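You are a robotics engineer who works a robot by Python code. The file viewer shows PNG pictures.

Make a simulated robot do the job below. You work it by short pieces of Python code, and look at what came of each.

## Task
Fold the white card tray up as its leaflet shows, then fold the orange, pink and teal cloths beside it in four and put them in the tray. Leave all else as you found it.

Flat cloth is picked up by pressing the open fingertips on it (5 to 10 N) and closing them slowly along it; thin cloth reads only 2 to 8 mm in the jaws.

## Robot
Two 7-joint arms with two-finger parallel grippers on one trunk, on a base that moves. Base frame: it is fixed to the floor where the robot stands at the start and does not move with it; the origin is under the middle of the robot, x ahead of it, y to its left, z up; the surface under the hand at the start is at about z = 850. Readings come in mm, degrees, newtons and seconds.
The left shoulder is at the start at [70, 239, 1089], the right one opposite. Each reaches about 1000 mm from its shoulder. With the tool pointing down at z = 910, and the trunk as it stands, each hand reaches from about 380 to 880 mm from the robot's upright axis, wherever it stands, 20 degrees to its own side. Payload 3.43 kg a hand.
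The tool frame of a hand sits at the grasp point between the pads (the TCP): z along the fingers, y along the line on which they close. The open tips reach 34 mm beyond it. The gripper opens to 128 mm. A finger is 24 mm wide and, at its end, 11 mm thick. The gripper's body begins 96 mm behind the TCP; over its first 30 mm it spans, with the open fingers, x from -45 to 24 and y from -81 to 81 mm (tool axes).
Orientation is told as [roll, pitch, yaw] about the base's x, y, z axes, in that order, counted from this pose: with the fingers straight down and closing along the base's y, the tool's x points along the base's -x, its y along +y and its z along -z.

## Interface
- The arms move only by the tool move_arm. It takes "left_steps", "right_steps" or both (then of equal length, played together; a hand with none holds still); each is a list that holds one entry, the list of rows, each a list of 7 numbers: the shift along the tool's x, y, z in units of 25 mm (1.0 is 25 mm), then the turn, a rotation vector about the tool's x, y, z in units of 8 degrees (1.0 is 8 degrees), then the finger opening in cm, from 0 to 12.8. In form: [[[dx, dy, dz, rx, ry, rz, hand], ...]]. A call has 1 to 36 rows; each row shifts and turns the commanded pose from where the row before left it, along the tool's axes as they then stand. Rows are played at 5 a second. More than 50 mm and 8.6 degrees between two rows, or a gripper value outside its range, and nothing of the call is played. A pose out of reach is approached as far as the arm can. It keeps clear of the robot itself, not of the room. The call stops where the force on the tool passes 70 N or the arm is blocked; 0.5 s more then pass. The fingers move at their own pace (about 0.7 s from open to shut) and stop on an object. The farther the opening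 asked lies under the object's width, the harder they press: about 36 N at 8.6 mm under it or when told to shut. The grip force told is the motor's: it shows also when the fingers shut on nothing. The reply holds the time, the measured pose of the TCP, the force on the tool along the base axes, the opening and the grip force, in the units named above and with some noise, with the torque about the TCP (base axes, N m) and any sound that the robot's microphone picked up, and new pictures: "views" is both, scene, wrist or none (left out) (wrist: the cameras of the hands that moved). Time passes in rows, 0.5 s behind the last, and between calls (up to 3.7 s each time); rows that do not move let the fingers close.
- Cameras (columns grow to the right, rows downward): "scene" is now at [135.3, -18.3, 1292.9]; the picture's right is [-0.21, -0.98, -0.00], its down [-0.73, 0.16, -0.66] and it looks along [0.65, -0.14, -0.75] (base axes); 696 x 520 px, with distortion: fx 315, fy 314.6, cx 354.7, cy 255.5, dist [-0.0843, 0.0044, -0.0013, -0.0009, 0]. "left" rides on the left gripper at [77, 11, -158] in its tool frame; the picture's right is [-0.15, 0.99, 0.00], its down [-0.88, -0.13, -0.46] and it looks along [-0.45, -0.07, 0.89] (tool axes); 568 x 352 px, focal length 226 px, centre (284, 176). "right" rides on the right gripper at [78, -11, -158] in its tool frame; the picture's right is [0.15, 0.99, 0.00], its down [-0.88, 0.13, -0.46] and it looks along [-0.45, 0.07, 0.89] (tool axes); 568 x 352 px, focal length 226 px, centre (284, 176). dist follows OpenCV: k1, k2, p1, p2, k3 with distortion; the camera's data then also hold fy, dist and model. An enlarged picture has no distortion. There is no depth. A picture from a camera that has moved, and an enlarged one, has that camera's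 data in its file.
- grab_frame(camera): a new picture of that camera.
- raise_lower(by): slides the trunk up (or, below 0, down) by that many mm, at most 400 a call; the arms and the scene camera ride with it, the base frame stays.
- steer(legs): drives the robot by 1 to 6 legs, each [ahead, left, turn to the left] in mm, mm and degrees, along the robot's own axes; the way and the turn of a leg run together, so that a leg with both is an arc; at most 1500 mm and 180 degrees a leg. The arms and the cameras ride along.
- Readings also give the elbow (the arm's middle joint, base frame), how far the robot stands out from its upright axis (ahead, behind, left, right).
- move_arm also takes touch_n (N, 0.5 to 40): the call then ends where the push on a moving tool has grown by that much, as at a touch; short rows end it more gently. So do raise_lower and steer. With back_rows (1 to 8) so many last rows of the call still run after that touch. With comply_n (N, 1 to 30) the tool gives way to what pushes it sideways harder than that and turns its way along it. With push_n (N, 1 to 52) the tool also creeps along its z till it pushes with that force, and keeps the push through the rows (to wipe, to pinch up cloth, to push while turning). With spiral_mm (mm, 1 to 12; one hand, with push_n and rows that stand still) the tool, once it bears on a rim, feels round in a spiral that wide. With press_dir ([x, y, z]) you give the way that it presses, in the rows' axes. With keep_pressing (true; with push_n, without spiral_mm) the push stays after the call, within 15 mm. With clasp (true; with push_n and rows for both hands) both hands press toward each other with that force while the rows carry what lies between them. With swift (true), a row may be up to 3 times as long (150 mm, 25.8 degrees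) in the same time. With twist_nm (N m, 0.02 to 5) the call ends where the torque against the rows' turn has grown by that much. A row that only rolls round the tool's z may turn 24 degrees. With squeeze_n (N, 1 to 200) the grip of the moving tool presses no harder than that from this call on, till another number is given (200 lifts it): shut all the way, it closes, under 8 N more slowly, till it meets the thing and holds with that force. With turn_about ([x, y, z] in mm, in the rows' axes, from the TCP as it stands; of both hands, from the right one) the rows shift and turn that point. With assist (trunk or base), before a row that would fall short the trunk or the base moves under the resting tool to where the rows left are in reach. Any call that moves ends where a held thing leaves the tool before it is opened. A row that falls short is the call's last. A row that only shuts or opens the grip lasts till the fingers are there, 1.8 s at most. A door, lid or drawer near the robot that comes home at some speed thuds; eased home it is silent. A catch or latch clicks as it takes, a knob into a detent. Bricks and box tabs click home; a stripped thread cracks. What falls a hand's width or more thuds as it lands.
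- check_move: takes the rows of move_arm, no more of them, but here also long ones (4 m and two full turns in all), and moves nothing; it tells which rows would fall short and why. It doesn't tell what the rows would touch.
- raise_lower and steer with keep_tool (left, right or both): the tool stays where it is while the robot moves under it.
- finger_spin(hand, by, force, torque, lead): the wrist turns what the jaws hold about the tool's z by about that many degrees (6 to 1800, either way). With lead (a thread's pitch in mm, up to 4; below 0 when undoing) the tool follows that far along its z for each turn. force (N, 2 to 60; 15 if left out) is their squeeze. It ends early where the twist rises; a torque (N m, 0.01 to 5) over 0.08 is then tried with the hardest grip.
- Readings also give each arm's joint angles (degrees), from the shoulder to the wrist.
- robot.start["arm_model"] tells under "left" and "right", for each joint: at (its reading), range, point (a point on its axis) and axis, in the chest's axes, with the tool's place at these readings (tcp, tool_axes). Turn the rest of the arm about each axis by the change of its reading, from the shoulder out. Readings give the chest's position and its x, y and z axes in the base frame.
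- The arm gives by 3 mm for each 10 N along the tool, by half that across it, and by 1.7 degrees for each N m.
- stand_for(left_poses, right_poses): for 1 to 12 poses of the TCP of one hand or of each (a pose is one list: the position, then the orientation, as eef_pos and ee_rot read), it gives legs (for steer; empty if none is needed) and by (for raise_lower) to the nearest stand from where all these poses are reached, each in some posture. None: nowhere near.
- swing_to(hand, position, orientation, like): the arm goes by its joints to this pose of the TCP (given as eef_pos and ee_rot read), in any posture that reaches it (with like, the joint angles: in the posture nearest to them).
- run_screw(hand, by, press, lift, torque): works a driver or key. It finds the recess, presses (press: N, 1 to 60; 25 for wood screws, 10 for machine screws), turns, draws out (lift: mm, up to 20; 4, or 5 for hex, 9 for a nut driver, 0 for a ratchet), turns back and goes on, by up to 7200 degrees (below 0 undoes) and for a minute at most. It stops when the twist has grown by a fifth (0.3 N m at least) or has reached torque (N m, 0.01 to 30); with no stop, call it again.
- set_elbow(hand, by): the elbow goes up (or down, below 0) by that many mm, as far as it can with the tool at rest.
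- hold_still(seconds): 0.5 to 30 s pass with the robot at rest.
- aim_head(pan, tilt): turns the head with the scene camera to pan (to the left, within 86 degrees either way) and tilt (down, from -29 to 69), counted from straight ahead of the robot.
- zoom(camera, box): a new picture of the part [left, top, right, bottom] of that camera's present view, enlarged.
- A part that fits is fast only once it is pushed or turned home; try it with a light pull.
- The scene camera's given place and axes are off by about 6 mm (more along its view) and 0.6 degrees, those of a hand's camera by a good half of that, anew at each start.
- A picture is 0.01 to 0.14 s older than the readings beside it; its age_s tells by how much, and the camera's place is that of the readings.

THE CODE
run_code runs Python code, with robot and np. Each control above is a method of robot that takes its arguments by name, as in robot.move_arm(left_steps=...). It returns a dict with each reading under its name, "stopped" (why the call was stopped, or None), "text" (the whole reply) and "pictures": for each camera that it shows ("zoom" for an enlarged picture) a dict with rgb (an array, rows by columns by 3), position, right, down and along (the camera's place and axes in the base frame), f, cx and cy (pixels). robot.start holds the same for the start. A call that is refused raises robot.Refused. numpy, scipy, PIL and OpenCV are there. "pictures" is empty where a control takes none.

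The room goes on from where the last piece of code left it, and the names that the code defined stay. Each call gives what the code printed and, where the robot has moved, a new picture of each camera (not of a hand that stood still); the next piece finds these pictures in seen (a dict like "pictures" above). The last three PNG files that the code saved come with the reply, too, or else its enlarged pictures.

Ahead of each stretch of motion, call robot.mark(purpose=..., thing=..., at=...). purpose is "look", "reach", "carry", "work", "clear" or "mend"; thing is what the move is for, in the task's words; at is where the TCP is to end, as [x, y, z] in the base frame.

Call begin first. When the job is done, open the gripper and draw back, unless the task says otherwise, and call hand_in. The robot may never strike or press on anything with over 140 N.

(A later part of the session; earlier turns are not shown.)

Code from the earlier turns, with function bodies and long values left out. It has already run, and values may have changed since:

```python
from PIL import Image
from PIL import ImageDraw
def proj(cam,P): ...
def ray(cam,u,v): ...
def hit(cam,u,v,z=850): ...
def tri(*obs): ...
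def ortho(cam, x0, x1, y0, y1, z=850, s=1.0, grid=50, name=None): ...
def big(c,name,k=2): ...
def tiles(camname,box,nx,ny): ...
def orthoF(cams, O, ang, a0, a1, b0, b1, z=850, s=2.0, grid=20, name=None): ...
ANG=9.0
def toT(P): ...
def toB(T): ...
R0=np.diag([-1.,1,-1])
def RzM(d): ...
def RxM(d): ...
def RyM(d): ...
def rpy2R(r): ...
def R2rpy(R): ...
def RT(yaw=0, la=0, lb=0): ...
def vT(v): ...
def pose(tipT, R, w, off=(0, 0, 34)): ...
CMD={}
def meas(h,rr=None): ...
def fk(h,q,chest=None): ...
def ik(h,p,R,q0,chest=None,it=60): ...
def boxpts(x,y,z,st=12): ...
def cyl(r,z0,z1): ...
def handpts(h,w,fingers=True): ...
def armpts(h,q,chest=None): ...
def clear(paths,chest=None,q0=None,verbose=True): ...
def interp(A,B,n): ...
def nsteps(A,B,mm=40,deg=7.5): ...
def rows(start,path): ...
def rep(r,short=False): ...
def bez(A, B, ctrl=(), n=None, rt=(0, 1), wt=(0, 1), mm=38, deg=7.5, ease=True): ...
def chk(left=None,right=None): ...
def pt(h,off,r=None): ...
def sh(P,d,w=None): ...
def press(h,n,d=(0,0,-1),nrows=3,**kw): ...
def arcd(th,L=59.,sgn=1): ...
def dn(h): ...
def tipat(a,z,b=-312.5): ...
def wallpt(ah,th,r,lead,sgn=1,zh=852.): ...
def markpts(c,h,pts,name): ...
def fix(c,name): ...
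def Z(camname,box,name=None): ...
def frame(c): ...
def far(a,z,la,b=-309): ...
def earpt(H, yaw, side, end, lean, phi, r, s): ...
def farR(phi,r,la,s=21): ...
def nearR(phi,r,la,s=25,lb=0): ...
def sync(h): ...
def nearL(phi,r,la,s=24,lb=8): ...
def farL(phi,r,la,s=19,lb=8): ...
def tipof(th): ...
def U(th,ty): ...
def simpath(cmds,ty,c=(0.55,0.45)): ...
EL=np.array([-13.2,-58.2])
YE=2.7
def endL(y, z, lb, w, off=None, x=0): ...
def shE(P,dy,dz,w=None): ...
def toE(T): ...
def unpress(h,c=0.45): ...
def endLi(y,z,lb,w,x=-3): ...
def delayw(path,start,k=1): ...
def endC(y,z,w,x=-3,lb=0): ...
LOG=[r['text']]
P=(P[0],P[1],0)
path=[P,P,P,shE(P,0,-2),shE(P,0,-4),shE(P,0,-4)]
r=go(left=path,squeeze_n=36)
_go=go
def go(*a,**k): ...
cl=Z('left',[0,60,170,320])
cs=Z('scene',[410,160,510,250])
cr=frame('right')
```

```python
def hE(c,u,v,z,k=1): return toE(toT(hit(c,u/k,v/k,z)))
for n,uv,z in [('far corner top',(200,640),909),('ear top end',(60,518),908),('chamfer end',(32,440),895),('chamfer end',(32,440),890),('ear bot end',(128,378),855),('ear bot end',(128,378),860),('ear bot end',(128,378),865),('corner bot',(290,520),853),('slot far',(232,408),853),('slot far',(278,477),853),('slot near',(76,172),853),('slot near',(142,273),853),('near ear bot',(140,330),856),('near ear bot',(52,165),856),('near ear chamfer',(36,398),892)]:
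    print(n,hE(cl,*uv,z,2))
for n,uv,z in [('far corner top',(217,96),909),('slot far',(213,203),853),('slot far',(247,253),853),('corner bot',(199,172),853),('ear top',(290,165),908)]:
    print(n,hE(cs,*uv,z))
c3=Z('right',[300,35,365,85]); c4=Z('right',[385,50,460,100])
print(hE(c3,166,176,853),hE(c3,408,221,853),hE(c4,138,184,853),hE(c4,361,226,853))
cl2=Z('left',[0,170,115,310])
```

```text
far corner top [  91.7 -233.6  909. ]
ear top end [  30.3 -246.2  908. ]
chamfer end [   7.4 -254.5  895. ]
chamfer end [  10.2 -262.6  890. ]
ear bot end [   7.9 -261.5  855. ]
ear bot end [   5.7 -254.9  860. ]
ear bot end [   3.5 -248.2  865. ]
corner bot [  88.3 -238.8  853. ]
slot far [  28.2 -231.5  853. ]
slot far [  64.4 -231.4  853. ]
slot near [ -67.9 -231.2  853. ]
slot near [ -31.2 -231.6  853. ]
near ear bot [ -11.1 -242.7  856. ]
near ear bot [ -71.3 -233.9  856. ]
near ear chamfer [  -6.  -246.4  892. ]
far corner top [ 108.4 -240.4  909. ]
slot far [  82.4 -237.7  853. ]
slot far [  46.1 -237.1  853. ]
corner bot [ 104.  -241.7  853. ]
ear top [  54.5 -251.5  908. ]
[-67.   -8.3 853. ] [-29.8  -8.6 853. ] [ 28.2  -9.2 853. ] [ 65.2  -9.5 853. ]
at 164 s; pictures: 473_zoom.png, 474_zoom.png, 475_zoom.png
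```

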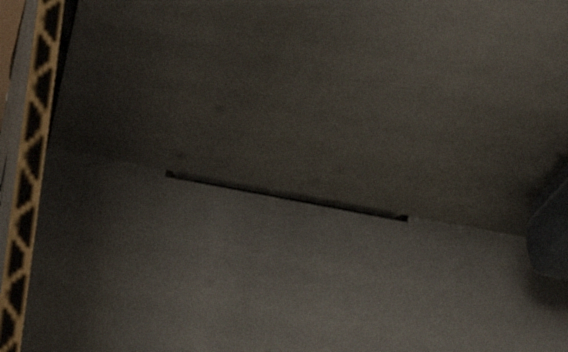

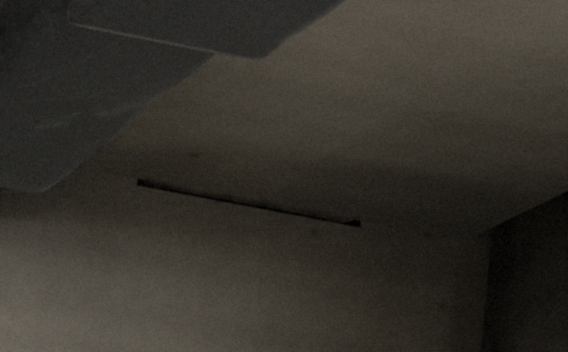

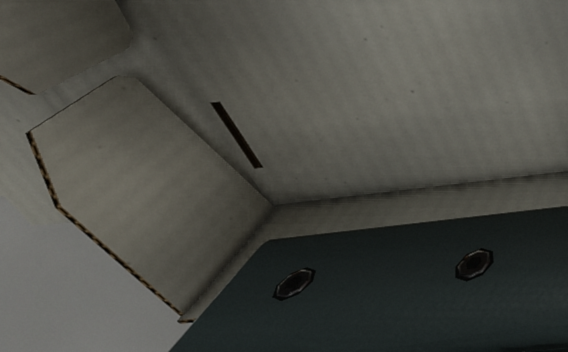

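```python
SHIFT=85.
YR=2.7
ER=(np.r_[EL,0]+RzM(YE)@np.array([-1,-238.5,0]))[:2]+np.array([0,SHIFT]); print(ER)
def endR(y,z,phi,w,ref='ip',x=0):
    off={'ib':(0,w/2+11,34),'ip':(0,w/2,34),'op':(0,-w/2,34),'c':(0,0,34)}[ref]
    R=RzM(ANG+YR)@RxM(phi)@R0
    return pose(np.r_[ER,0]+RzM(YR)@np.array([x,-y,853+z]),R,w,off)
def toR(T):
    v=RzM(-YR)@(np.asarray(T,float)-np.r_[ER,853]); return v*np.array([1,-1,1])
def hR(c,u,v,z): return toR(toT(hit(c,u,v,853+z)))
A=CMD['right']; print(toT(A[0]),A[2])
ax=-A[1][:,2]
A1=(A[0]+ax*4,A[1],22.); A2=(A[0]+ax*30,A[1],28.); A3=(A[0]+ax*62,A[1],30.)
B=endR(133,-14,30,62,'ib')
print('B',toT(B[0]))
rp=[A1,A2,A3]+bez(A3,B,ctrl=[toT(A3[0])+vT(ax)*90,toT(B[0])+np.array([0,-50,170])],rt=(0.05,0.9),wt=(0.2,0.8))
L0=CMD['left']; L1=sh(L0,(0,0,3.2)); L2=sh(L1,(0,SHIFT,0)); L3=sh(L2,(0,0,-3.2))
lp=[L0,L0,L1]+bez(L1,L2,n=9)+[L3]
chk(left=lp,right=rp)
for P in rp: print(toT(P[0]+P[1]@np.array([0,0,34])),toT(P[0]+P[1]@np.array([0,P[2]/2+11,34])))
```

```text
[  -3.  -211.5]
[-100.5 -195.   901.4] 0.0
B [   5.8 -397.6  847.4]
{'left ik': (0, 17), 'left hand-leaf': (81, 17), 'left arm-leaf': (134, 1), 'left wall': (106, 11), 'left table': (9, 0), 'right ik': (-282, 17), 'right hand-leaf': (32, 0), 'right arm-leaf': (81, 17), 'right wall': (93, 17), 'right table': (-53, 17), 'hands': (63, 0)}
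left q [  69.6    1.  -109.1   80.5 -108.3   68.5  -81.8] elbow T [ -17.3  333.2 1261.9]
right q [  52.9   33.3  -49.6   11.2  -90.6   84.1 -172. ] elbow T [-209.8 -314.4 1213.4]
18 rows: right hand would fall short: row 13, 14, 15, 16, 17, 18 (row 13: joint 7 at its end (1 is at the shoulder); short by 7.0 mm and 2.0 degrees; another posture of the arm reaches the last pose; with assist the robot looks for a place from which the rows are in reach)
[-100.5 -180.   875.5] [ -78.5 -179.1  876. ]
[-100.5 -193.   898. ] [ -75.5 -192.   898.6]
[-100.5 -209.   925.7] [ -74.5 -207.9  926.3]
[-100.1 -214.1  933.4] [ -74.2 -212.3  934.4]
[ -98.9 -221.   941.5] [ -73.4 -216.5  944.1]
[ -96.1 -231.1  950.4] [ -71.5 -223.9  954.4]
[ -90.9 -245.7  959.3] [ -65.8 -235.3  965.2]
[ -82.4 -265.6  966.8] [ -57.5 -251.7  974.7]
[ -70.4 -290.   970.7] [ -46.3 -272.7  980.5]
[ -55.7 -317.   968.6] [ -32.9 -296.1  980.5]
[ -39.9 -342.9  959.4] [ -19.2 -318.5  973.3]
[ -25.1 -364.5  943.1] [  -7.2 -336.7  959. ]
[ -13.2 -379.3  921.7] [   1.4 -348.4  939.3]
[  -4.7 -387.2  897.8] [   5.9 -353.5  917.1]
[   0.6 -389.4  874.4] [   6.6 -353.4  895.1]
[   3.4 -388.2  853.3] [   4.2 -351.8  874.3]
[   4.6 -385.   835. ] [   2.9 -348.7  856. ]
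[   5.  -380.7  818. ] [   3.3 -344.3  839. ]
at 164 s; pictures: scene
```

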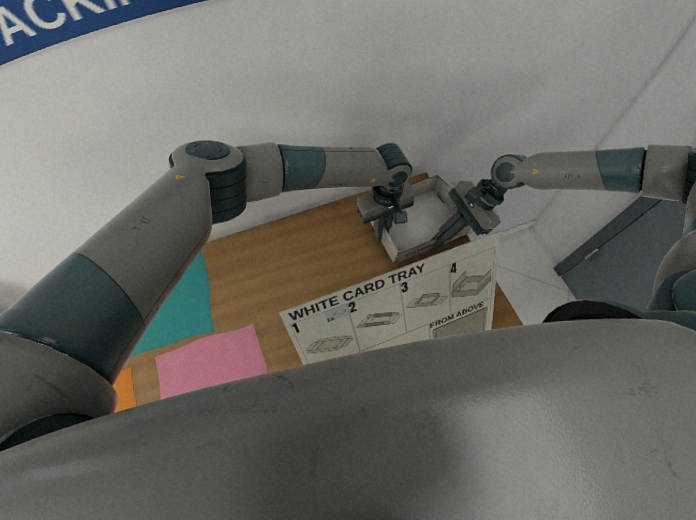

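```python
def endR(y,z,phi,w,ref='ip',x=0):
    off={'ib':(0,-(w/2+11),34),'ip':(0,-w/2,34),'op':(0,w/2,34),'c':(0,0,34)}[ref]
    R=RzM(ANG+YR)@RxM(phi)@RzM(180)@R0
    return pose(np.r_[ER,0]+RzM(YR)@np.array([x,-y,853+z]),R,w,off)
for phi in (30,22):
    B=endR(131,-14,phi,62,'ib')
    rp=[A1,A2,A3]+bez(A3,B,ctrl=[toT(A3[0])+vT(ax)*90,toT(B[0])+np.array([0,-50,170])],rt=(0.05,0.9),wt=(0.2,0.8))
    chk(left=lp,right=rp)
print(robot.start['arm_model']['right'])
```

```text
{'left ik': (0, 17), 'left hand-leaf': (81, 17), 'left arm-leaf': (134, 1), 'left wall': (106, 11), 'left table': (9, 0), 'right ik': (0, 17), 'right hand-leaf': (32, 0), 'right arm-leaf': (78, 17), 'right wall': (42, 17), 'right table': (-53, 17), 'hands': (63, 0)}
left q [  69.6    1.  -109.1   80.5 -108.3   68.5  -81.8] elbow T [ -17.3  333.2 1261.9]
right q [ 57.3  33.4 -98.5   9.1 -43.9  80.4 -48.4] elbow T [-204.9 -309.2 1213.4]
18 rows: every row is in reach
{'left ik': (0, 17), 'left hand-leaf': (81, 17), 'left arm-leaf': (134, 1), 'left wall': (106, 11), 'left table': (9, 0), 'right ik': (0, 17), 'right hand-leaf': (32, 0), 'right arm-leaf': (99, 0), 'right wall': (43, 17), 'right table': (-42, 17), 'hands': (63, 0)}
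left q [  69.6    1.  -109.1   80.5 -108.3   68.5  -81.8] elbow T [ -17.3  333.2 1261.9]
right q [  62.2   46.1 -102.2   42.   -54.6   63.2  -29.9] elbow T [-249.9 -380.9 1265.1]
18 rows: every row is in reach
{'at': [120.89, 67.83, -97.42, 133.21, -66.99, 97.49, -113.93], 'range': [[-66.0, 170.0], [-23.0, 147.0], [-147.0, 147.0], [2.0, 144.0], [-164.0, 164.0], [-115.0, 115.0], [-172.0, 172.0]], 'point': [[66.1, -162.3, 0.7], [66.1, -238.5, 0.8], [107.7, -357.5, 26.0], [232.4, -622.9, 96.5], [302.3, -538.9, 123.4], [394.0, -331.3, 153.3], [394.2, -331.4, 98.3]], 'axis': [[0.0, -1.0, 0.0009], [0.5164, -0.0007, -0.8563], [0.3232, -0.9259, 0.1957], [-0.4097, 0.0495, 0.9109], [0.4005, 0.9069, 0.1308], [-0.9145, 0.4045, -0.0043], [0.0041, -0.0014, -1.0]], 'slides': [False, False, False, False, False, False, False], 'tcp': [394.9, -331.6, -82.7], 'tool_axes': [[-1.0, -0.0012, -0.0041], [-0.0012, 1.0, -0.0014], [0.0041, -0.0014, -1.0]]}
at 164 s; pictures: scene
```

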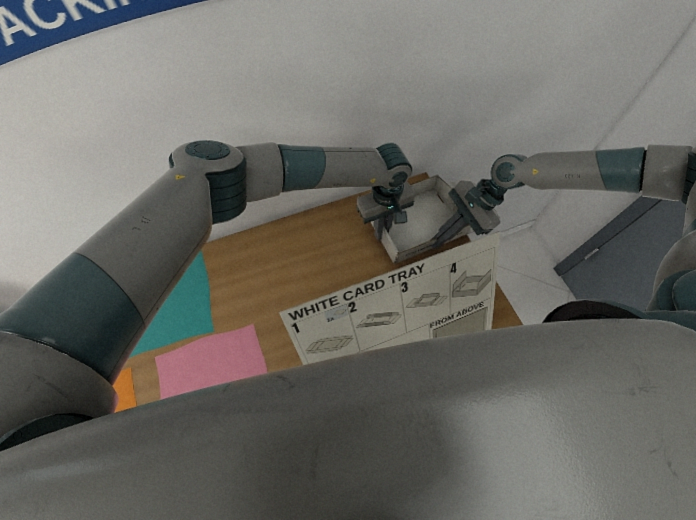

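```python
ER=ER+np.array([0,8.]); SHIFT=93.
B=endR(127,-16,26,62,'ib')
rp=[A1,A2,A3]+bez(A3,B,ctrl=[toT(A3[0])+vT(ax)*80,toT(B[0])+np.array([0,-55,150])],rt=(0.05,0.9),wt=(0.2,0.8))
L1=sh(L0,(0,0,3.2)); L2=sh(L1,(0,SHIFT,0)); L3=sh(L2,(0,0,-3.2))
lp=[L0,L0,L1]+bez(L1,L2,n=9)+[L3]
chk(left=lp,right=rp)
print([np.round(toR(toT(P[0]+P[1]@np.array([0,-P[2]/2-11,34])))[1:]).tolist() for P in rp[-7:]])
robot.mark(purpose='reach',thing='white card tray: edge of the right end flap',at=B[0].tolist())
r=go(left=lp,right=rp)
cr=frame('right'); big(cr,'r.png',2); cs=Z('scene',[340,150,560,290])
```

```text
{'left ik': (0, 17), 'left hand-leaf': (81, 17), 'left arm-leaf': (134, 1), 'left wall': (105, 11), 'left table': (9, 0), 'right ik': (0, 17), 'right hand-leaf': (32, 0), 'right arm-leaf': (99, 0), 'right wall': (43, 17), 'right table': (-50, 17), 'hands': (63, 0)}
left q [  69.7    2.  -109.3   81.8 -108.6   68.4  -81.5] elbow T [ -15.4  340.9 1262.6]
right q [  60.6   43.9 -101.4   36.9  -49.8   66.4  -34.4] elbow T [-243.  -369.4 1252.4]
18 rows: every row is in reach
[[124.0, 93.0], [135.0, 75.0], [139.0, 54.0], [138.0, 34.0], [136.0, 15.0], [132.0, -1.0], [127.0, -16.0]]
t 168.4 stopped: None
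  left tipT [-14.8  30.7 861.8] rpy [ 0.2  0.1 11.5] w 8.9 gf 35.6 F_T [0.3 0.1 5.9] M_T [0.03, -0.13, 0.02] cmd-meas [-1.3 -0.3 -2.8]
  right tipT [   5.2 -369.8  817.9] rpy [ -25.8    0.1 -168.5] w 62.1 gf 0.1 F_T [-2.3  1.7 -0.1] M_T [-0.29, -0.36, -0.15] cmd-meas [-0.3  1.6  0.6]
  > left joints allow a turn about the tool's z of: [90.0, -290.0]
  > right joints allow a turn about the tool's z of: [220.0, -140.0]
  > stops so far: 2, the hardest at 85 N
at 168 s; pictures: scene, right, left, r.png
```

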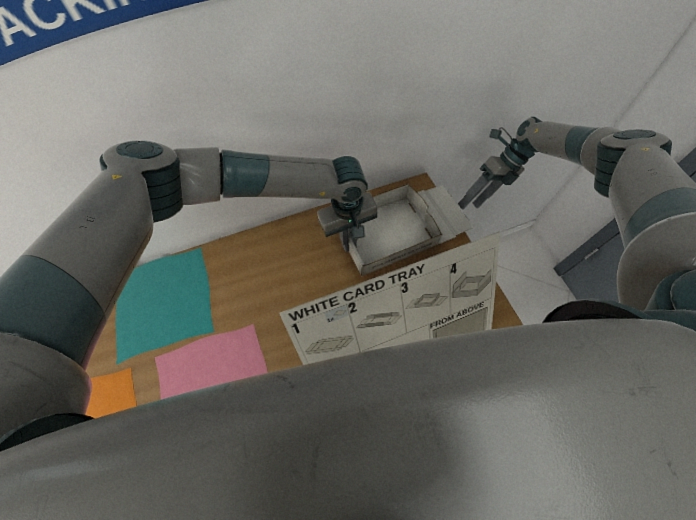

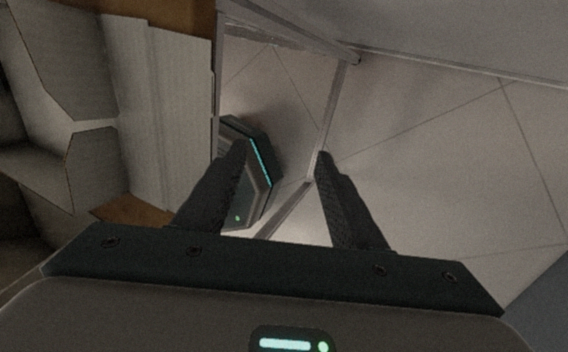

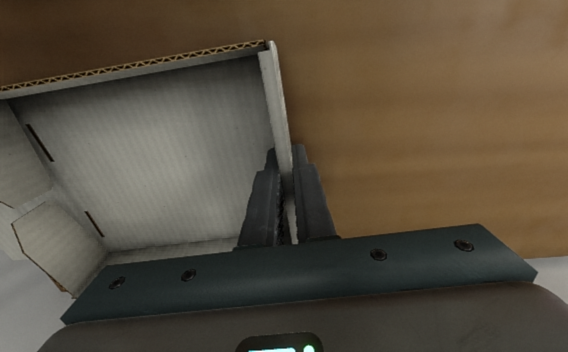

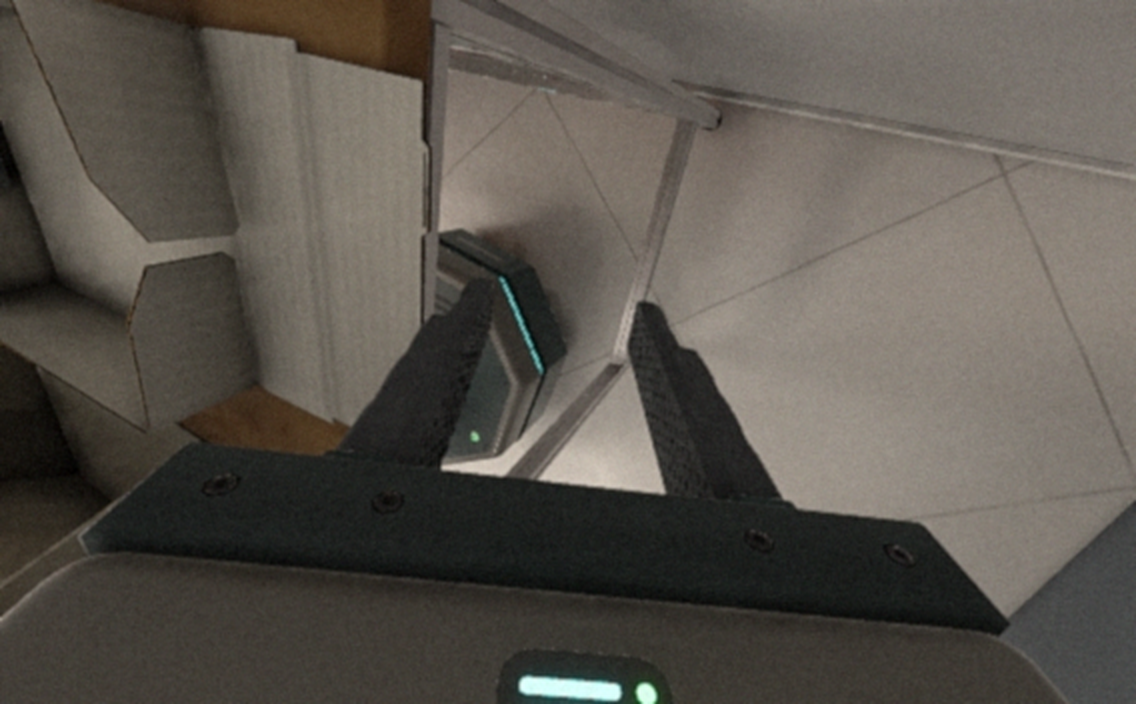

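```python
c=Z('right',[0,0,280,240]); big(c,'a.png',2)
print('cam',toR(toT(c['position'])))
for n,uv,z in [('inner far corner',(421,78),0),('tab start',(423,143),0),('tab end',(423,234),0),('rim notch',(298,52),0),('outer corner',(295,39),0),('base corner',(200,28),0),('near base corner',(258,385),0),('near outer corner',(332,421),0),('table edge',(433,10),-3),('table edge',(432,10),-28),('table top edge?',(385,30),-3)]:
    print(n,hR(cr,uv[0]/2,uv[1]/2,z))
cs=Z('scene',[400,165,500,250],'b.png')
```

```text
cam [ 78.6 241.2 142.6]
inner far corner [ 85.5 114.9   0. ]
tab start [ 64.9 115.9   0. ]
tab end [ 31.6 116.    0. ]
rim notch [88.3 54.3  0. ]
outer corner [92.4 53.4  0. ]
base corner [92.2 -4.8  0. ]
near base corner [-88.9 -10.7   0. ]
near outer corner [-88.2  51.6   0. ]
table edge [105.7 117.3  -3. ]
table edge [110.3  95.5 -28. ]
table top edge? [98.8 96.1 -3. ]
at 168 s; pictures: a.png, b.png
```

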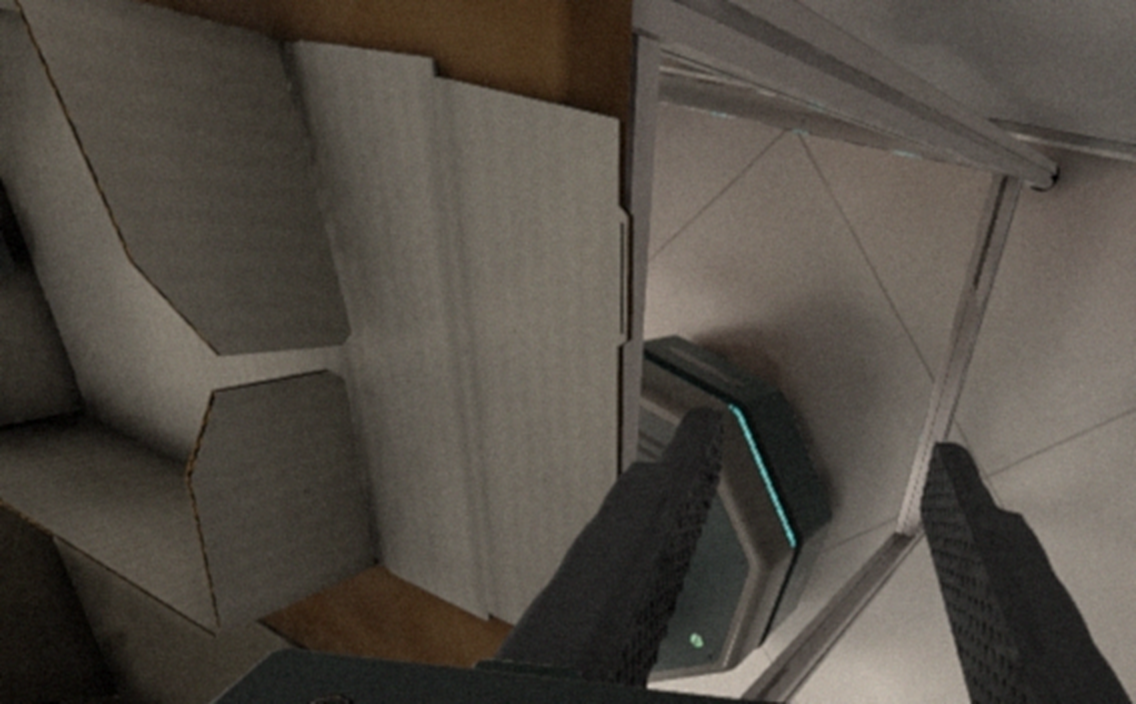

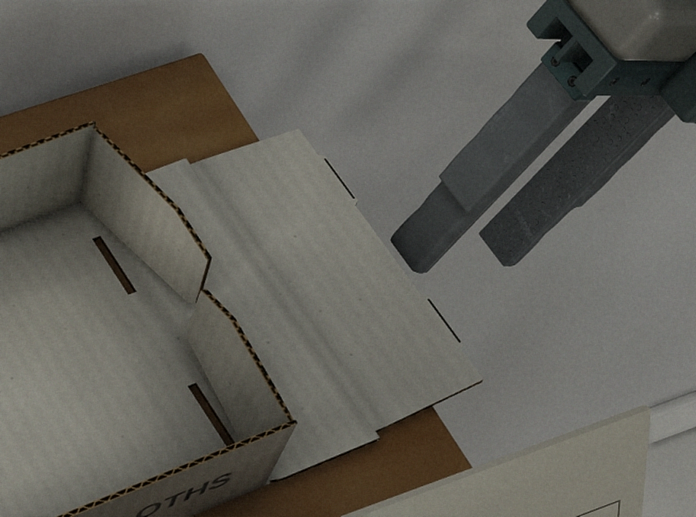

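```python
ER=ER+(RzM(YR)@np.array([1.5,4.,0]))[:2]
pts=[(123,-15,26),(116,-14,26),(113,-10,26),(111,-1,26),(108,12,26),(102,27,26),(94,42,26),(84,56,26),(72,69,25),(58,80,24),(44,89,23),(29,96,22),(14,100,21),(-2,102,20)]
path=[endR(y,z,p,62,'ib') for y,z,p in pts]
chk(right=path)
robot.mark(purpose='work',thing='white card tray: raise the right end wall',at=path[-1][0].tolist())
r=go(right=path)
cs=Z('scene',[380,140,500,250]); cl=Z('left',[0,100,200,310]); cr=Z('right',[100,0,468,240])
```

```text
{'left ik': (0, 0), 'left hand-leaf': (81, 0), 'left arm-leaf': (140, 0), 'left wall': (104, 0), 'left table': (9, 0), 'right ik': (0, 13), 'right hand-leaf': (158, 13), 'right arm-leaf': (150, 0), 'right wall': (42, 1), 'right table': (-49, 0), 'hands': (151, 13)}
right q [  79.    55.4 -109.5   87.4  -73.2   55.4   10.9] elbow T [-274.6 -426.4 1358.8]
14 rows: every row is in reach
t 171.7 stopped: None
  left tipT [-14.8  32.5 861.7] rpy [ 0.5  0.1 11.5] w 8.9 gf 36.2 F_T [-1.1  3.3  6. ] M_T [0.17, -0.5, 0.05] cmd-meas [-1.2 -1.9 -2.7]
  right tipT [   0.6 -238.8  942.8] rpy [ -19.9    0.5 -168.9] w 62.1 gf 0.0 F_T [-0.8 -0.6  1.7] M_T [-0.02, -0.29, -0.12] cmd-meas [-0.1  1.9 -2.2]
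  > right joints allow a turn about the tool's z of: [170.0, -180.0]
  > stops so far: 2, the hardest at 85 N
at 172 s; pictures: scene, right, 490_zoom.png, 491_zoom.png, 492_zoom.png
```

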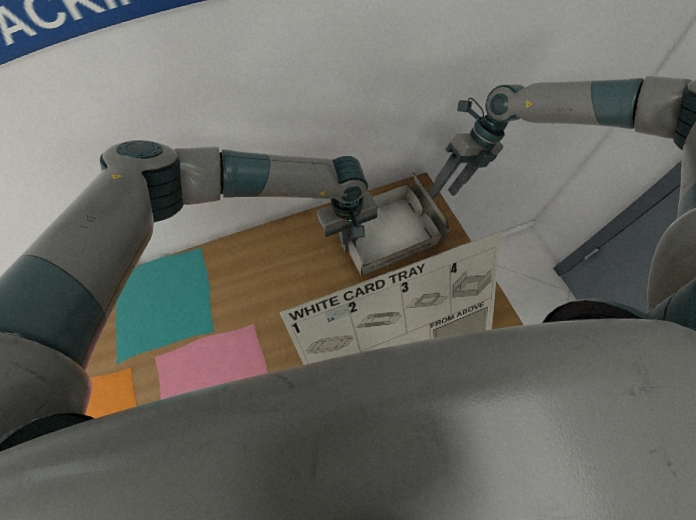

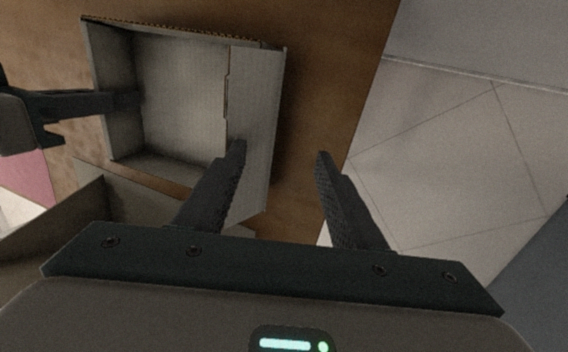

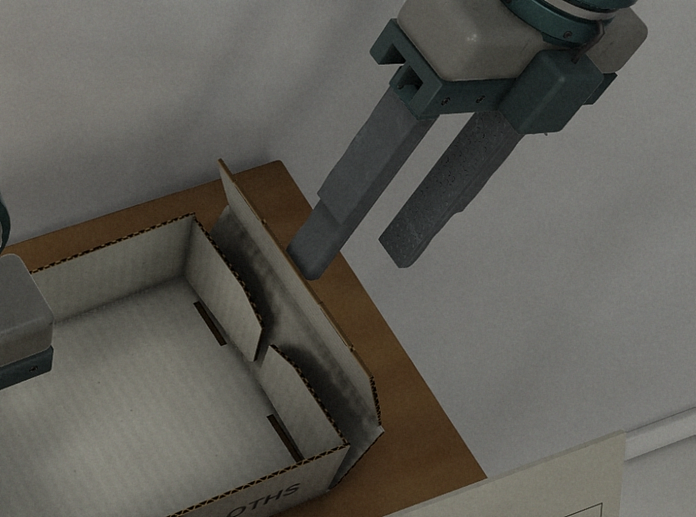

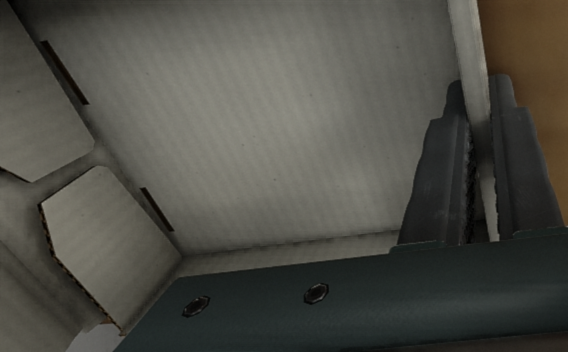

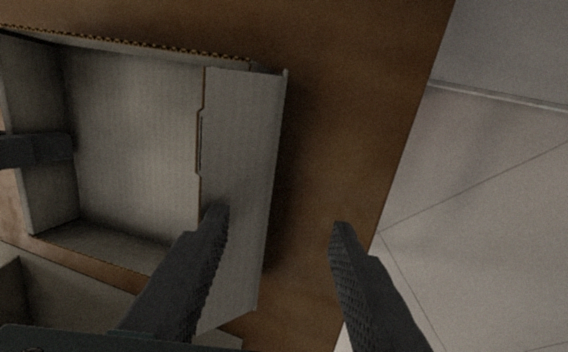

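```python
def hx(c,u,v,x):
    p=toR(toT(c['position'])); q=toR(toT(c['position']+ray(c,u,v)*100)); t=(x-p[0])/(q[0]-p[0]); return p+(q-p)*t
def prR(c,P): 
    P=np.asarray(P,float)*np.array([1,-1,1]); return proj(c,toB(np.r_[ER,853]+P@RzM(YR).T))
cr=Z('right',[200,20,330,200],'a.png'); cs=Z('scene',[410,175,465,245],'b.png')
print('cam',toR(toT(cr['position'])))
print('ib',toR(pt('right',(0,-42,34))))
im=Image.fromarray(cr['rgb']).resize((1136,704),Image.LANCZOS); d=ImageDraw.Draw(im)
for th,col in((60,'red'),(70,'lime'),(80,'cyan'),(90,'yellow')):
    y,z=61*np.cos(np.radians(th)),61*np.sin(np.radians(th))-3
    u=prR(cr,[[90,y,z],[-90,y,z]])*2; d.line([tuple(u[0]),tuple(u[1])],fill=col)
for y,z in [(-5,108),(-10,105),(-15,102)]:
    u=prR(cr,[[84,y,z],[-84,y,z]])*2; d.line([tuple(u[0]),tuple(u[1])],fill='magenta')
u=prR(cr,[[90,0,0],[90,0,58],[90,-100,58]])*2; d.line([tuple(x) for x in u],fill='white')
im.save('a.png')
```

```text
cam [ 77.2  96.  274.9]
ib [  0.7  -0.  104.1]
at 172 s; pictures: b.png, a.png
```

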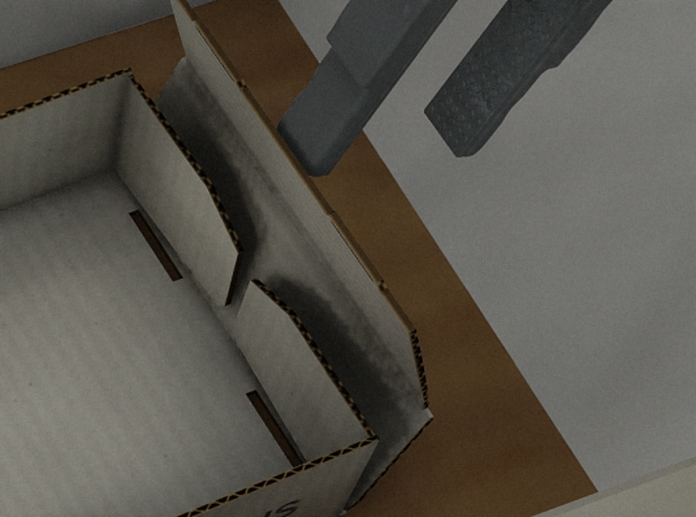

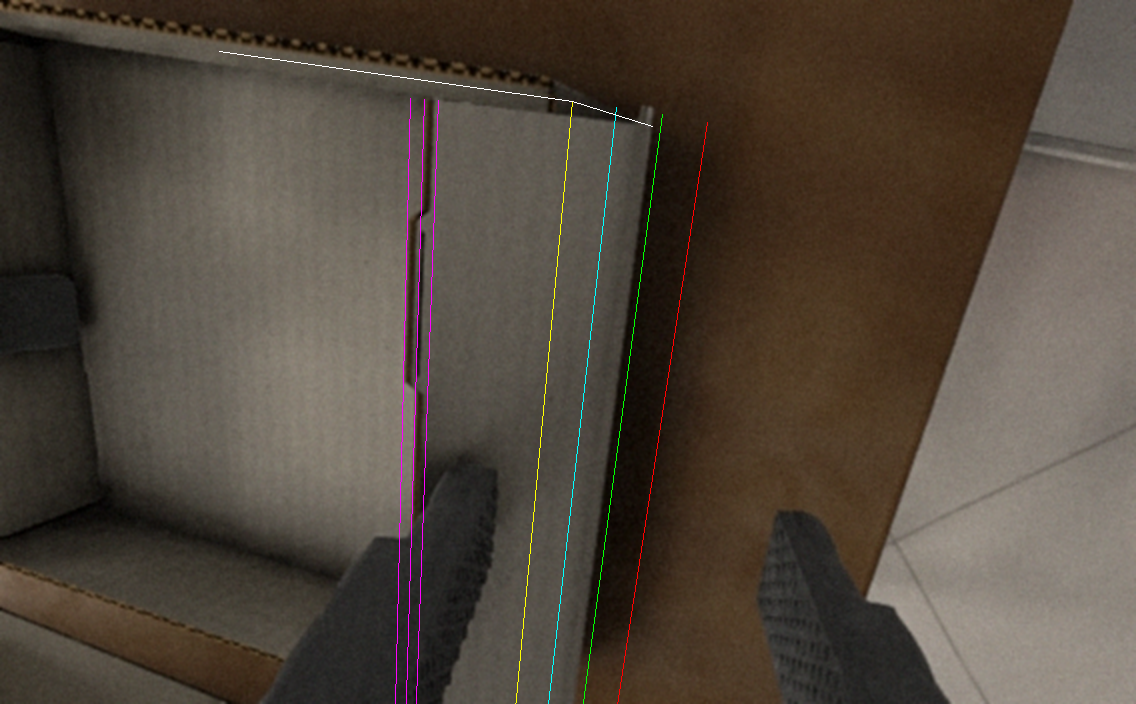

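```python
pts=[(2,92,22,62),(-6,82,24,62),(-13,72,26,58),(-18,67,27,51),(-27,67,27,47),(-36,66,25,46),(-43,62,21,47)]
path=[endR(y,z,p,w,'ip') for y,z,p,w in pts]
chk(right=path)
robot.mark(purpose='work',thing='white card tray: roll the right inner wall over the ears',at=path[-1][0].tolist())
r=go(right=path)
w=r['right_gripper_width']; print('ip',toR(pt('right',(0,-w/2,34))),'op',toR(pt('right',(0,w/2,34))))
cs=Z('scene',[390,165,480,250]); cl=Z('left',[0,100,200,310]); cr=Z('right',[140,0,428,240])
```

```text
{'left ik': (0, 0), 'left hand-leaf': (81, 0), 'left arm-leaf': (140, 0), 'left wall': (105, 0), 'left table': (9, 0), 'right ik': (0, 6), 'right hand-leaf': (155, 6), 'right arm-leaf': (149, 6), 'right wall': (48, 0), 'right table': (42, 3), 'hands': (106, 6)}
right q [  77.9   50.5 -113.9   89.6  -74.7   48.3   16.9] elbow T [-247.2 -406.2 1346. ]
7 rows: every row is in reach
t 173.6 stopped: None
  left tipT [-14.8  32.4 861.6] rpy [ 0.4  0.1 11.5] w 8.9 gf 35.7 F_T [0.6 2.9 5.6] M_T [0.17, 0.34, -0.08] cmd-meas [-1.2 -1.9 -2.6]
  right tipT [  -1.9 -179.6  908.7] rpy [ -20.9    0.3 -168.7] w 45.9 gf 0.1 F_T [-1.7 -0.4  2.1] M_T [-0.11, -0.32, -0.12] cmd-meas [-0.5  1.2 -2.2]
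  > right joints allow a turn about the tool's z of: [170.0, -190.0]
  > stops so far: 2, the hardest at 85 N
ip [  0.8 -41.3  63.9] op [ 0.6  1.6 47.6]
at 174 s; pictures: scene, right, 498_zoom.png, 499_zoom.png, 500_zoom.png
```

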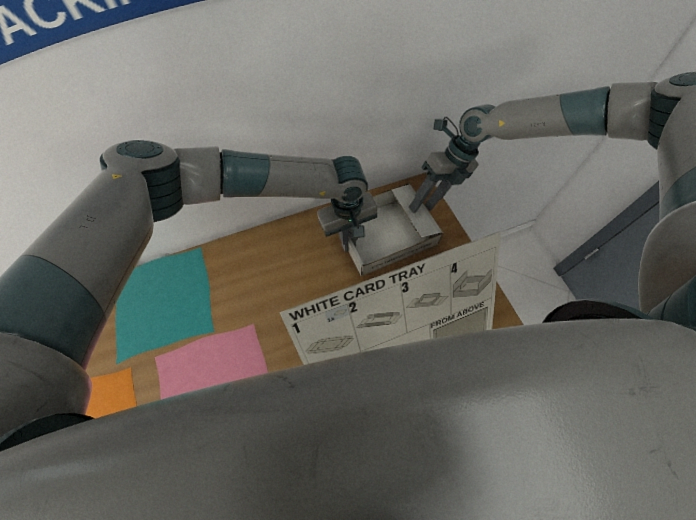

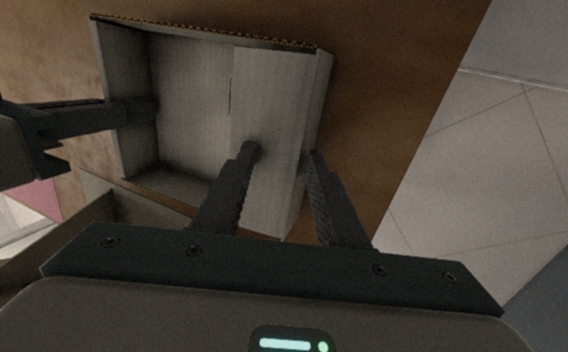

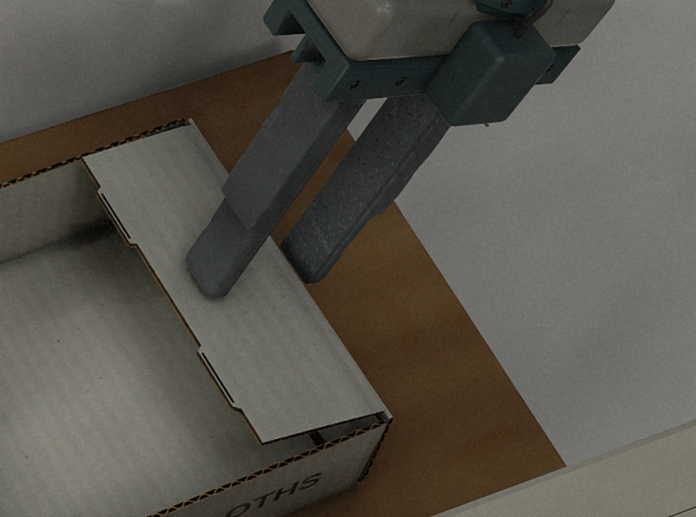

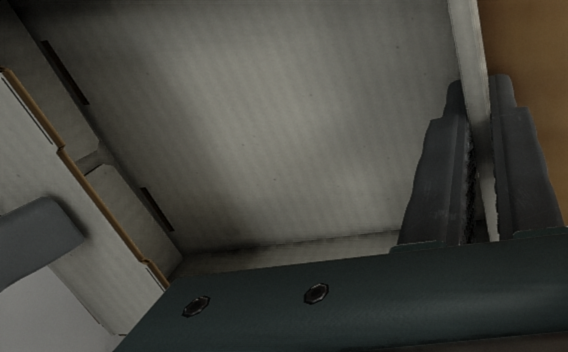

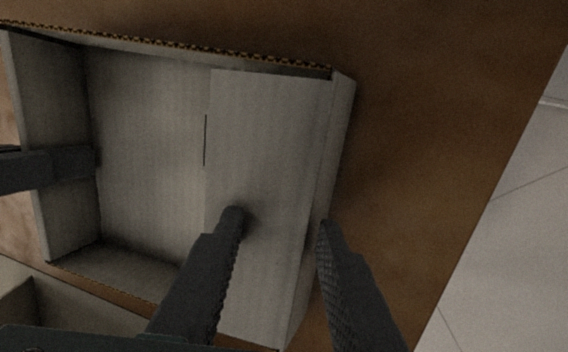

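```python
pts=[(-48,53,17,50.5),(-50,43,13,51.5),(-47.5,32,9,48.5),(-42,21,5,42.5),(-35,12,2,35.5),(-32,5,0,33)]
path=[endR(y,z,p,w,'ip') for y,z,p,w in pts]
chk(right=path)
robot.mark(purpose='work',thing='white card tray: roll the right inner wall down',at=path[-1][0].tolist())
r=go(right=path,touch_n=18)
w=r['right_gripper_width']; print('ip',toR(pt('right',(0,-w/2,34))),'op',toR(pt('right',(0,w/2,34))))
cs=Z('scene',[390,165,480,250]); cl=Z('left',[0,100,200,310]); cr=Z('right',[140,0,428,240])
```

```text
{'left ik': (0, 0), 'left hand-leaf': (81, 0), 'left arm-leaf': (140, 0), 'left wall': (104, 0), 'left table': (9, 0), 'right ik': (0, 5), 'right hand-leaf': (150, 5), 'right arm-leaf': (119, 5), 'right wall': (52, 0), 'right table': (8, 5), 'hands': (53, 5)}
right q [  81.7   40.1 -126.    93.5 -101.4   49.6   48.1] elbow T [-186.6 -358.8 1351.3]
6 rows: every row is in reach
t 176.1 stopped: None
  left tipT [-14.9  31.1 861.6] rpy [ 0.2  0.1 11.5] w 8.9 gf 35.9 F_T [-0.2  0.4  5. ] M_T [-0.01, -0.02, -0.03] cmd-meas [-1.2 -0.7 -2.6]
  right tipT [  -1.2 -184.5  860.2] rpy [  -0.2    0.4 -168.6] w 32.9 gf 1.3 F_T [0.4 2.2 2.6] M_T [0.07, -0.01, -0.02] cmd-meas [-1.   0.7 -2.2]
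  > right joints allow a turn about the tool's z of: [130.0, -220.0]
  > stops so far: 2, the hardest at 85 N
ip [  1.3 -31.3   7.3] op [1.1 1.6 7.1]
at 176 s; pictures: scene, right, 504_zoom.png, 505_zoom.png, 506_zoom.png
```

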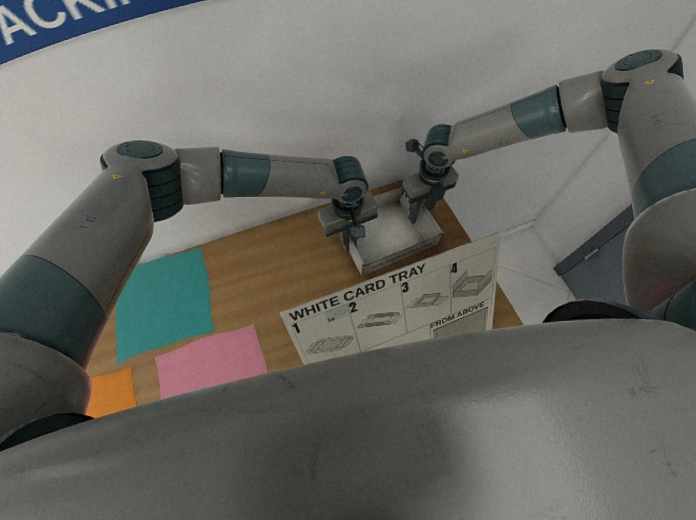

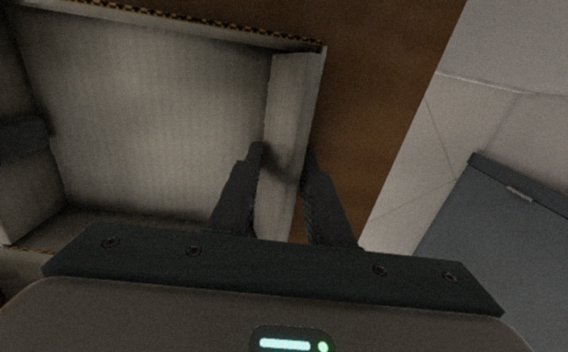

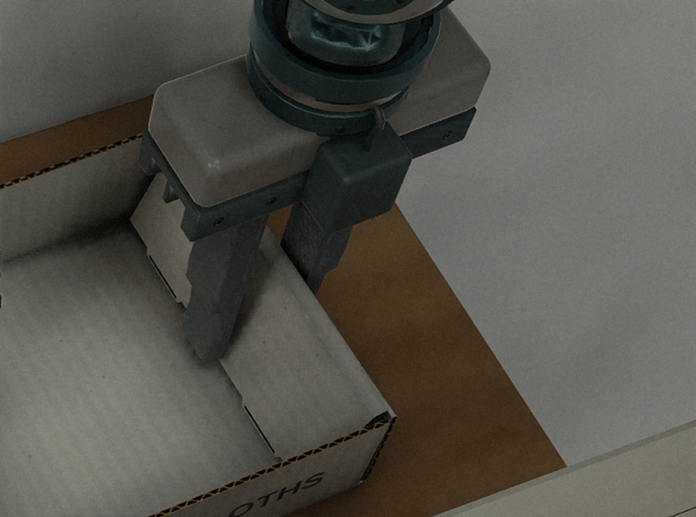

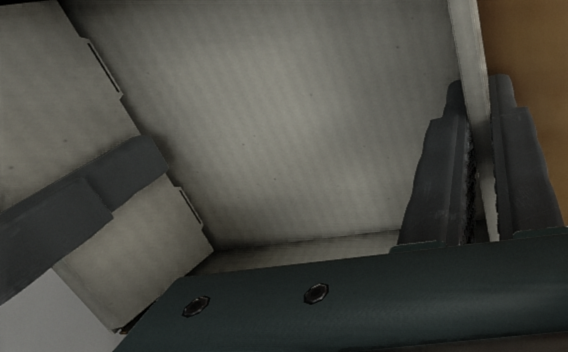

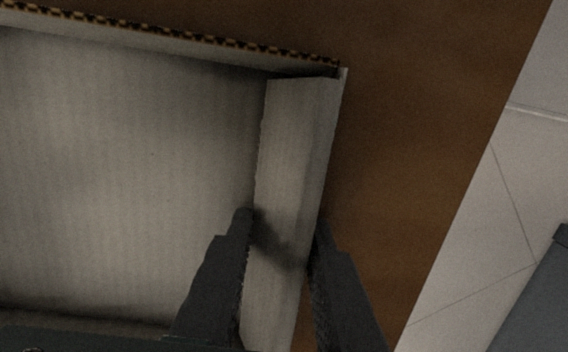

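```python
path=[endR(0.5,3.5,0,w,'op') for w in (28,23,18,14,10.5)]
P=(path[-1][0],path[-1][1],0); path+=[P,P]
robot.mark(purpose='work',thing='white card tray: press the right inner wall out against the ears',at=P[0].tolist())
r=go(right=path,squeeze_n=36)
w=r['right_gripper_width']; print('ip',toR(pt('right',(0,-w/2,34))),'op',toR(pt('right',(0,w/2,34))))
print(r['text'][-420:])
cs=Z('scene',[400,195,455,250]); cl=Z('left',[10,100,130,260]); cr=Z('right',[240,10,340,110])
```

```text
t 177.7 stopped: None
  left tipT [-15.3  30.6 861.5] rpy [ 0.   0.1 11.6] w 8.9 gf 35.8 F_T [-0.2 -1.   4.6] M_T [-0.03, -0.49, 0.2] cmd-meas [-0.8 -0.3 -2.5]
  right tipT [  -0.5 -194.3  860.6] rpy [  -0.1    0.3 -168.3] w 8.6 gf 35.8 F_T [-1.7  5.7  7.7] M_T [-0.03, -0.11, -0.03] cmd-meas [-1.2 -0.3 -4.1]
  > right joints allow a turn about the tool's z of: [130.0, -220.0]
  > stops so far: 2, the hardest at 85 N
ip [ 1.4 -9.3  7.6] op [ 1.4 -0.7  7.6]
 46.8]
right_elbow: [401.0, -505.0, 1351.0]
right joints allow a turn about the tool's z of: [130.0, -220.0]
trunk travel left (down, up): [-902.0, 38.0]
robot x, y, heading: [2.0, 1.0, -0.0]
stands out: [660.0, 300.0, 310.0, 590.0]
chest position: [4.4, -0.9, 1420.2]
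chest axes: [[1.0, 0.0001, -0.0031], [-0.0001, 1.0, 0.0006], [0.0031, -0.0006, 1.0]]
head pan, tilt: [-11.9, 62.1]
stops so far: 2, the hardest at 85 N
at 178 s; pictures: scene, right, 509_zoom.png, 510_zoom.png, 511_zoom.png
```

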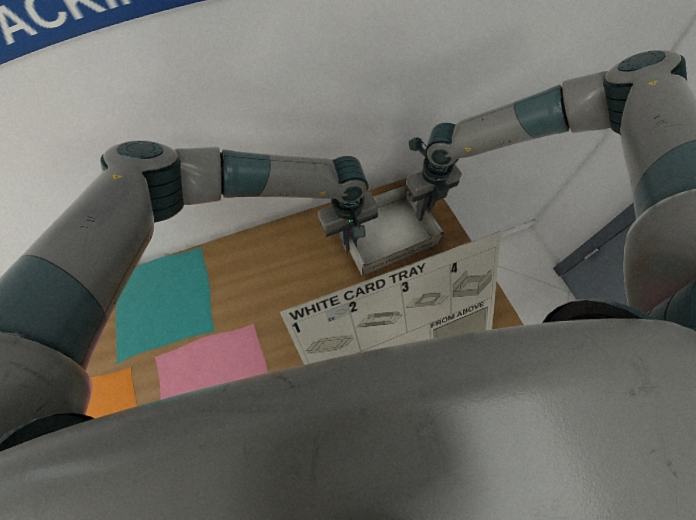

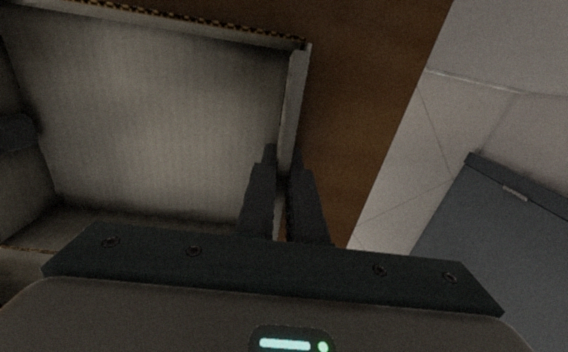

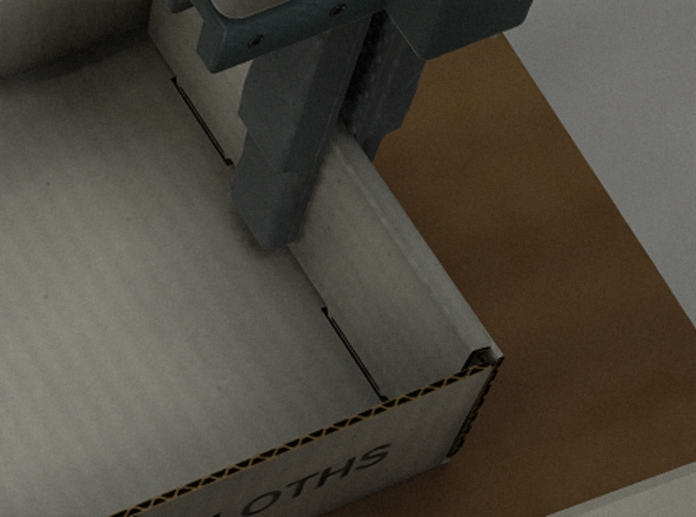

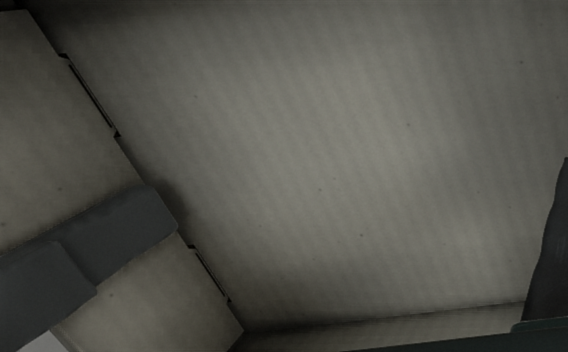

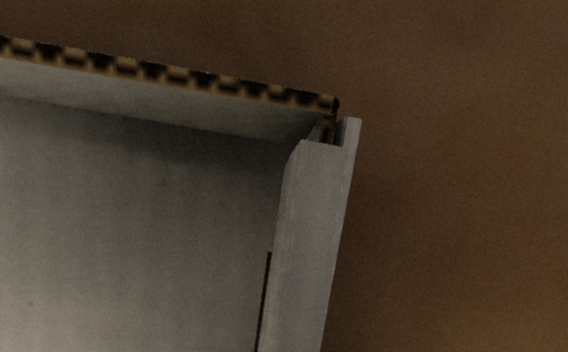

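```python
P=CMD['right']; P=(P[0],P[1],2.5)
path=[sh(P,(0,0,-dz)) for dz in (2,4,6,8,9,9)]
robot.mark(purpose='work',thing='white card tray: push the right inner wall down so its tabs drop in',at=sh(P,(0,0,1))[0].tolist())
r=go(right=path)
print(r['text'][-200:])
cs=Z('scene',[412,200,442,245]); cl=Z('left',[15,115,65,170]); cl=Z('left',[70,200,120,250])
```

```text
t 179.0 stopped: None
  left tipT [-15.3  30.5 861.5] rpy [ 0.   0.1 11.6] w 8.9 gf 36.5 F_T [ 3.7 -1.7  3.7] M_T [-0.15, 0.7, -0.08] cmd-meas [-0.8 -0.2 -2.5]
  right tipT [  -0.2 -194.5  859. ] rpy [  -0.2    0.5 -168.6] w 9.2 gf 23.8 F_T [-3.6  3.4 25.3] M_T [-0.07, 0.06, 0.12] cmd-meas [ -1.4  -0.  -11.5]
  > right joints allow a turn about the tool's z of: [130.0, -220.0]
  > heard: click, click
  > stops so far: 2, the hardest at 85 N
osition: [2.7, -0.4, 1420.4]
chest axes: [[1.0, -0.0001, -0.0018], [0.0001, 1.0, 0.0002], [0.0018, -0.0002, 1.0]]
head pan, tilt: [-11.9, 62.1]
heard: click, click
stops so far: 2, the hardest at 85 N
at 179 s; pictures: scene, 514_zoom.png, 515_zoom.png, 516_zoom.png
```

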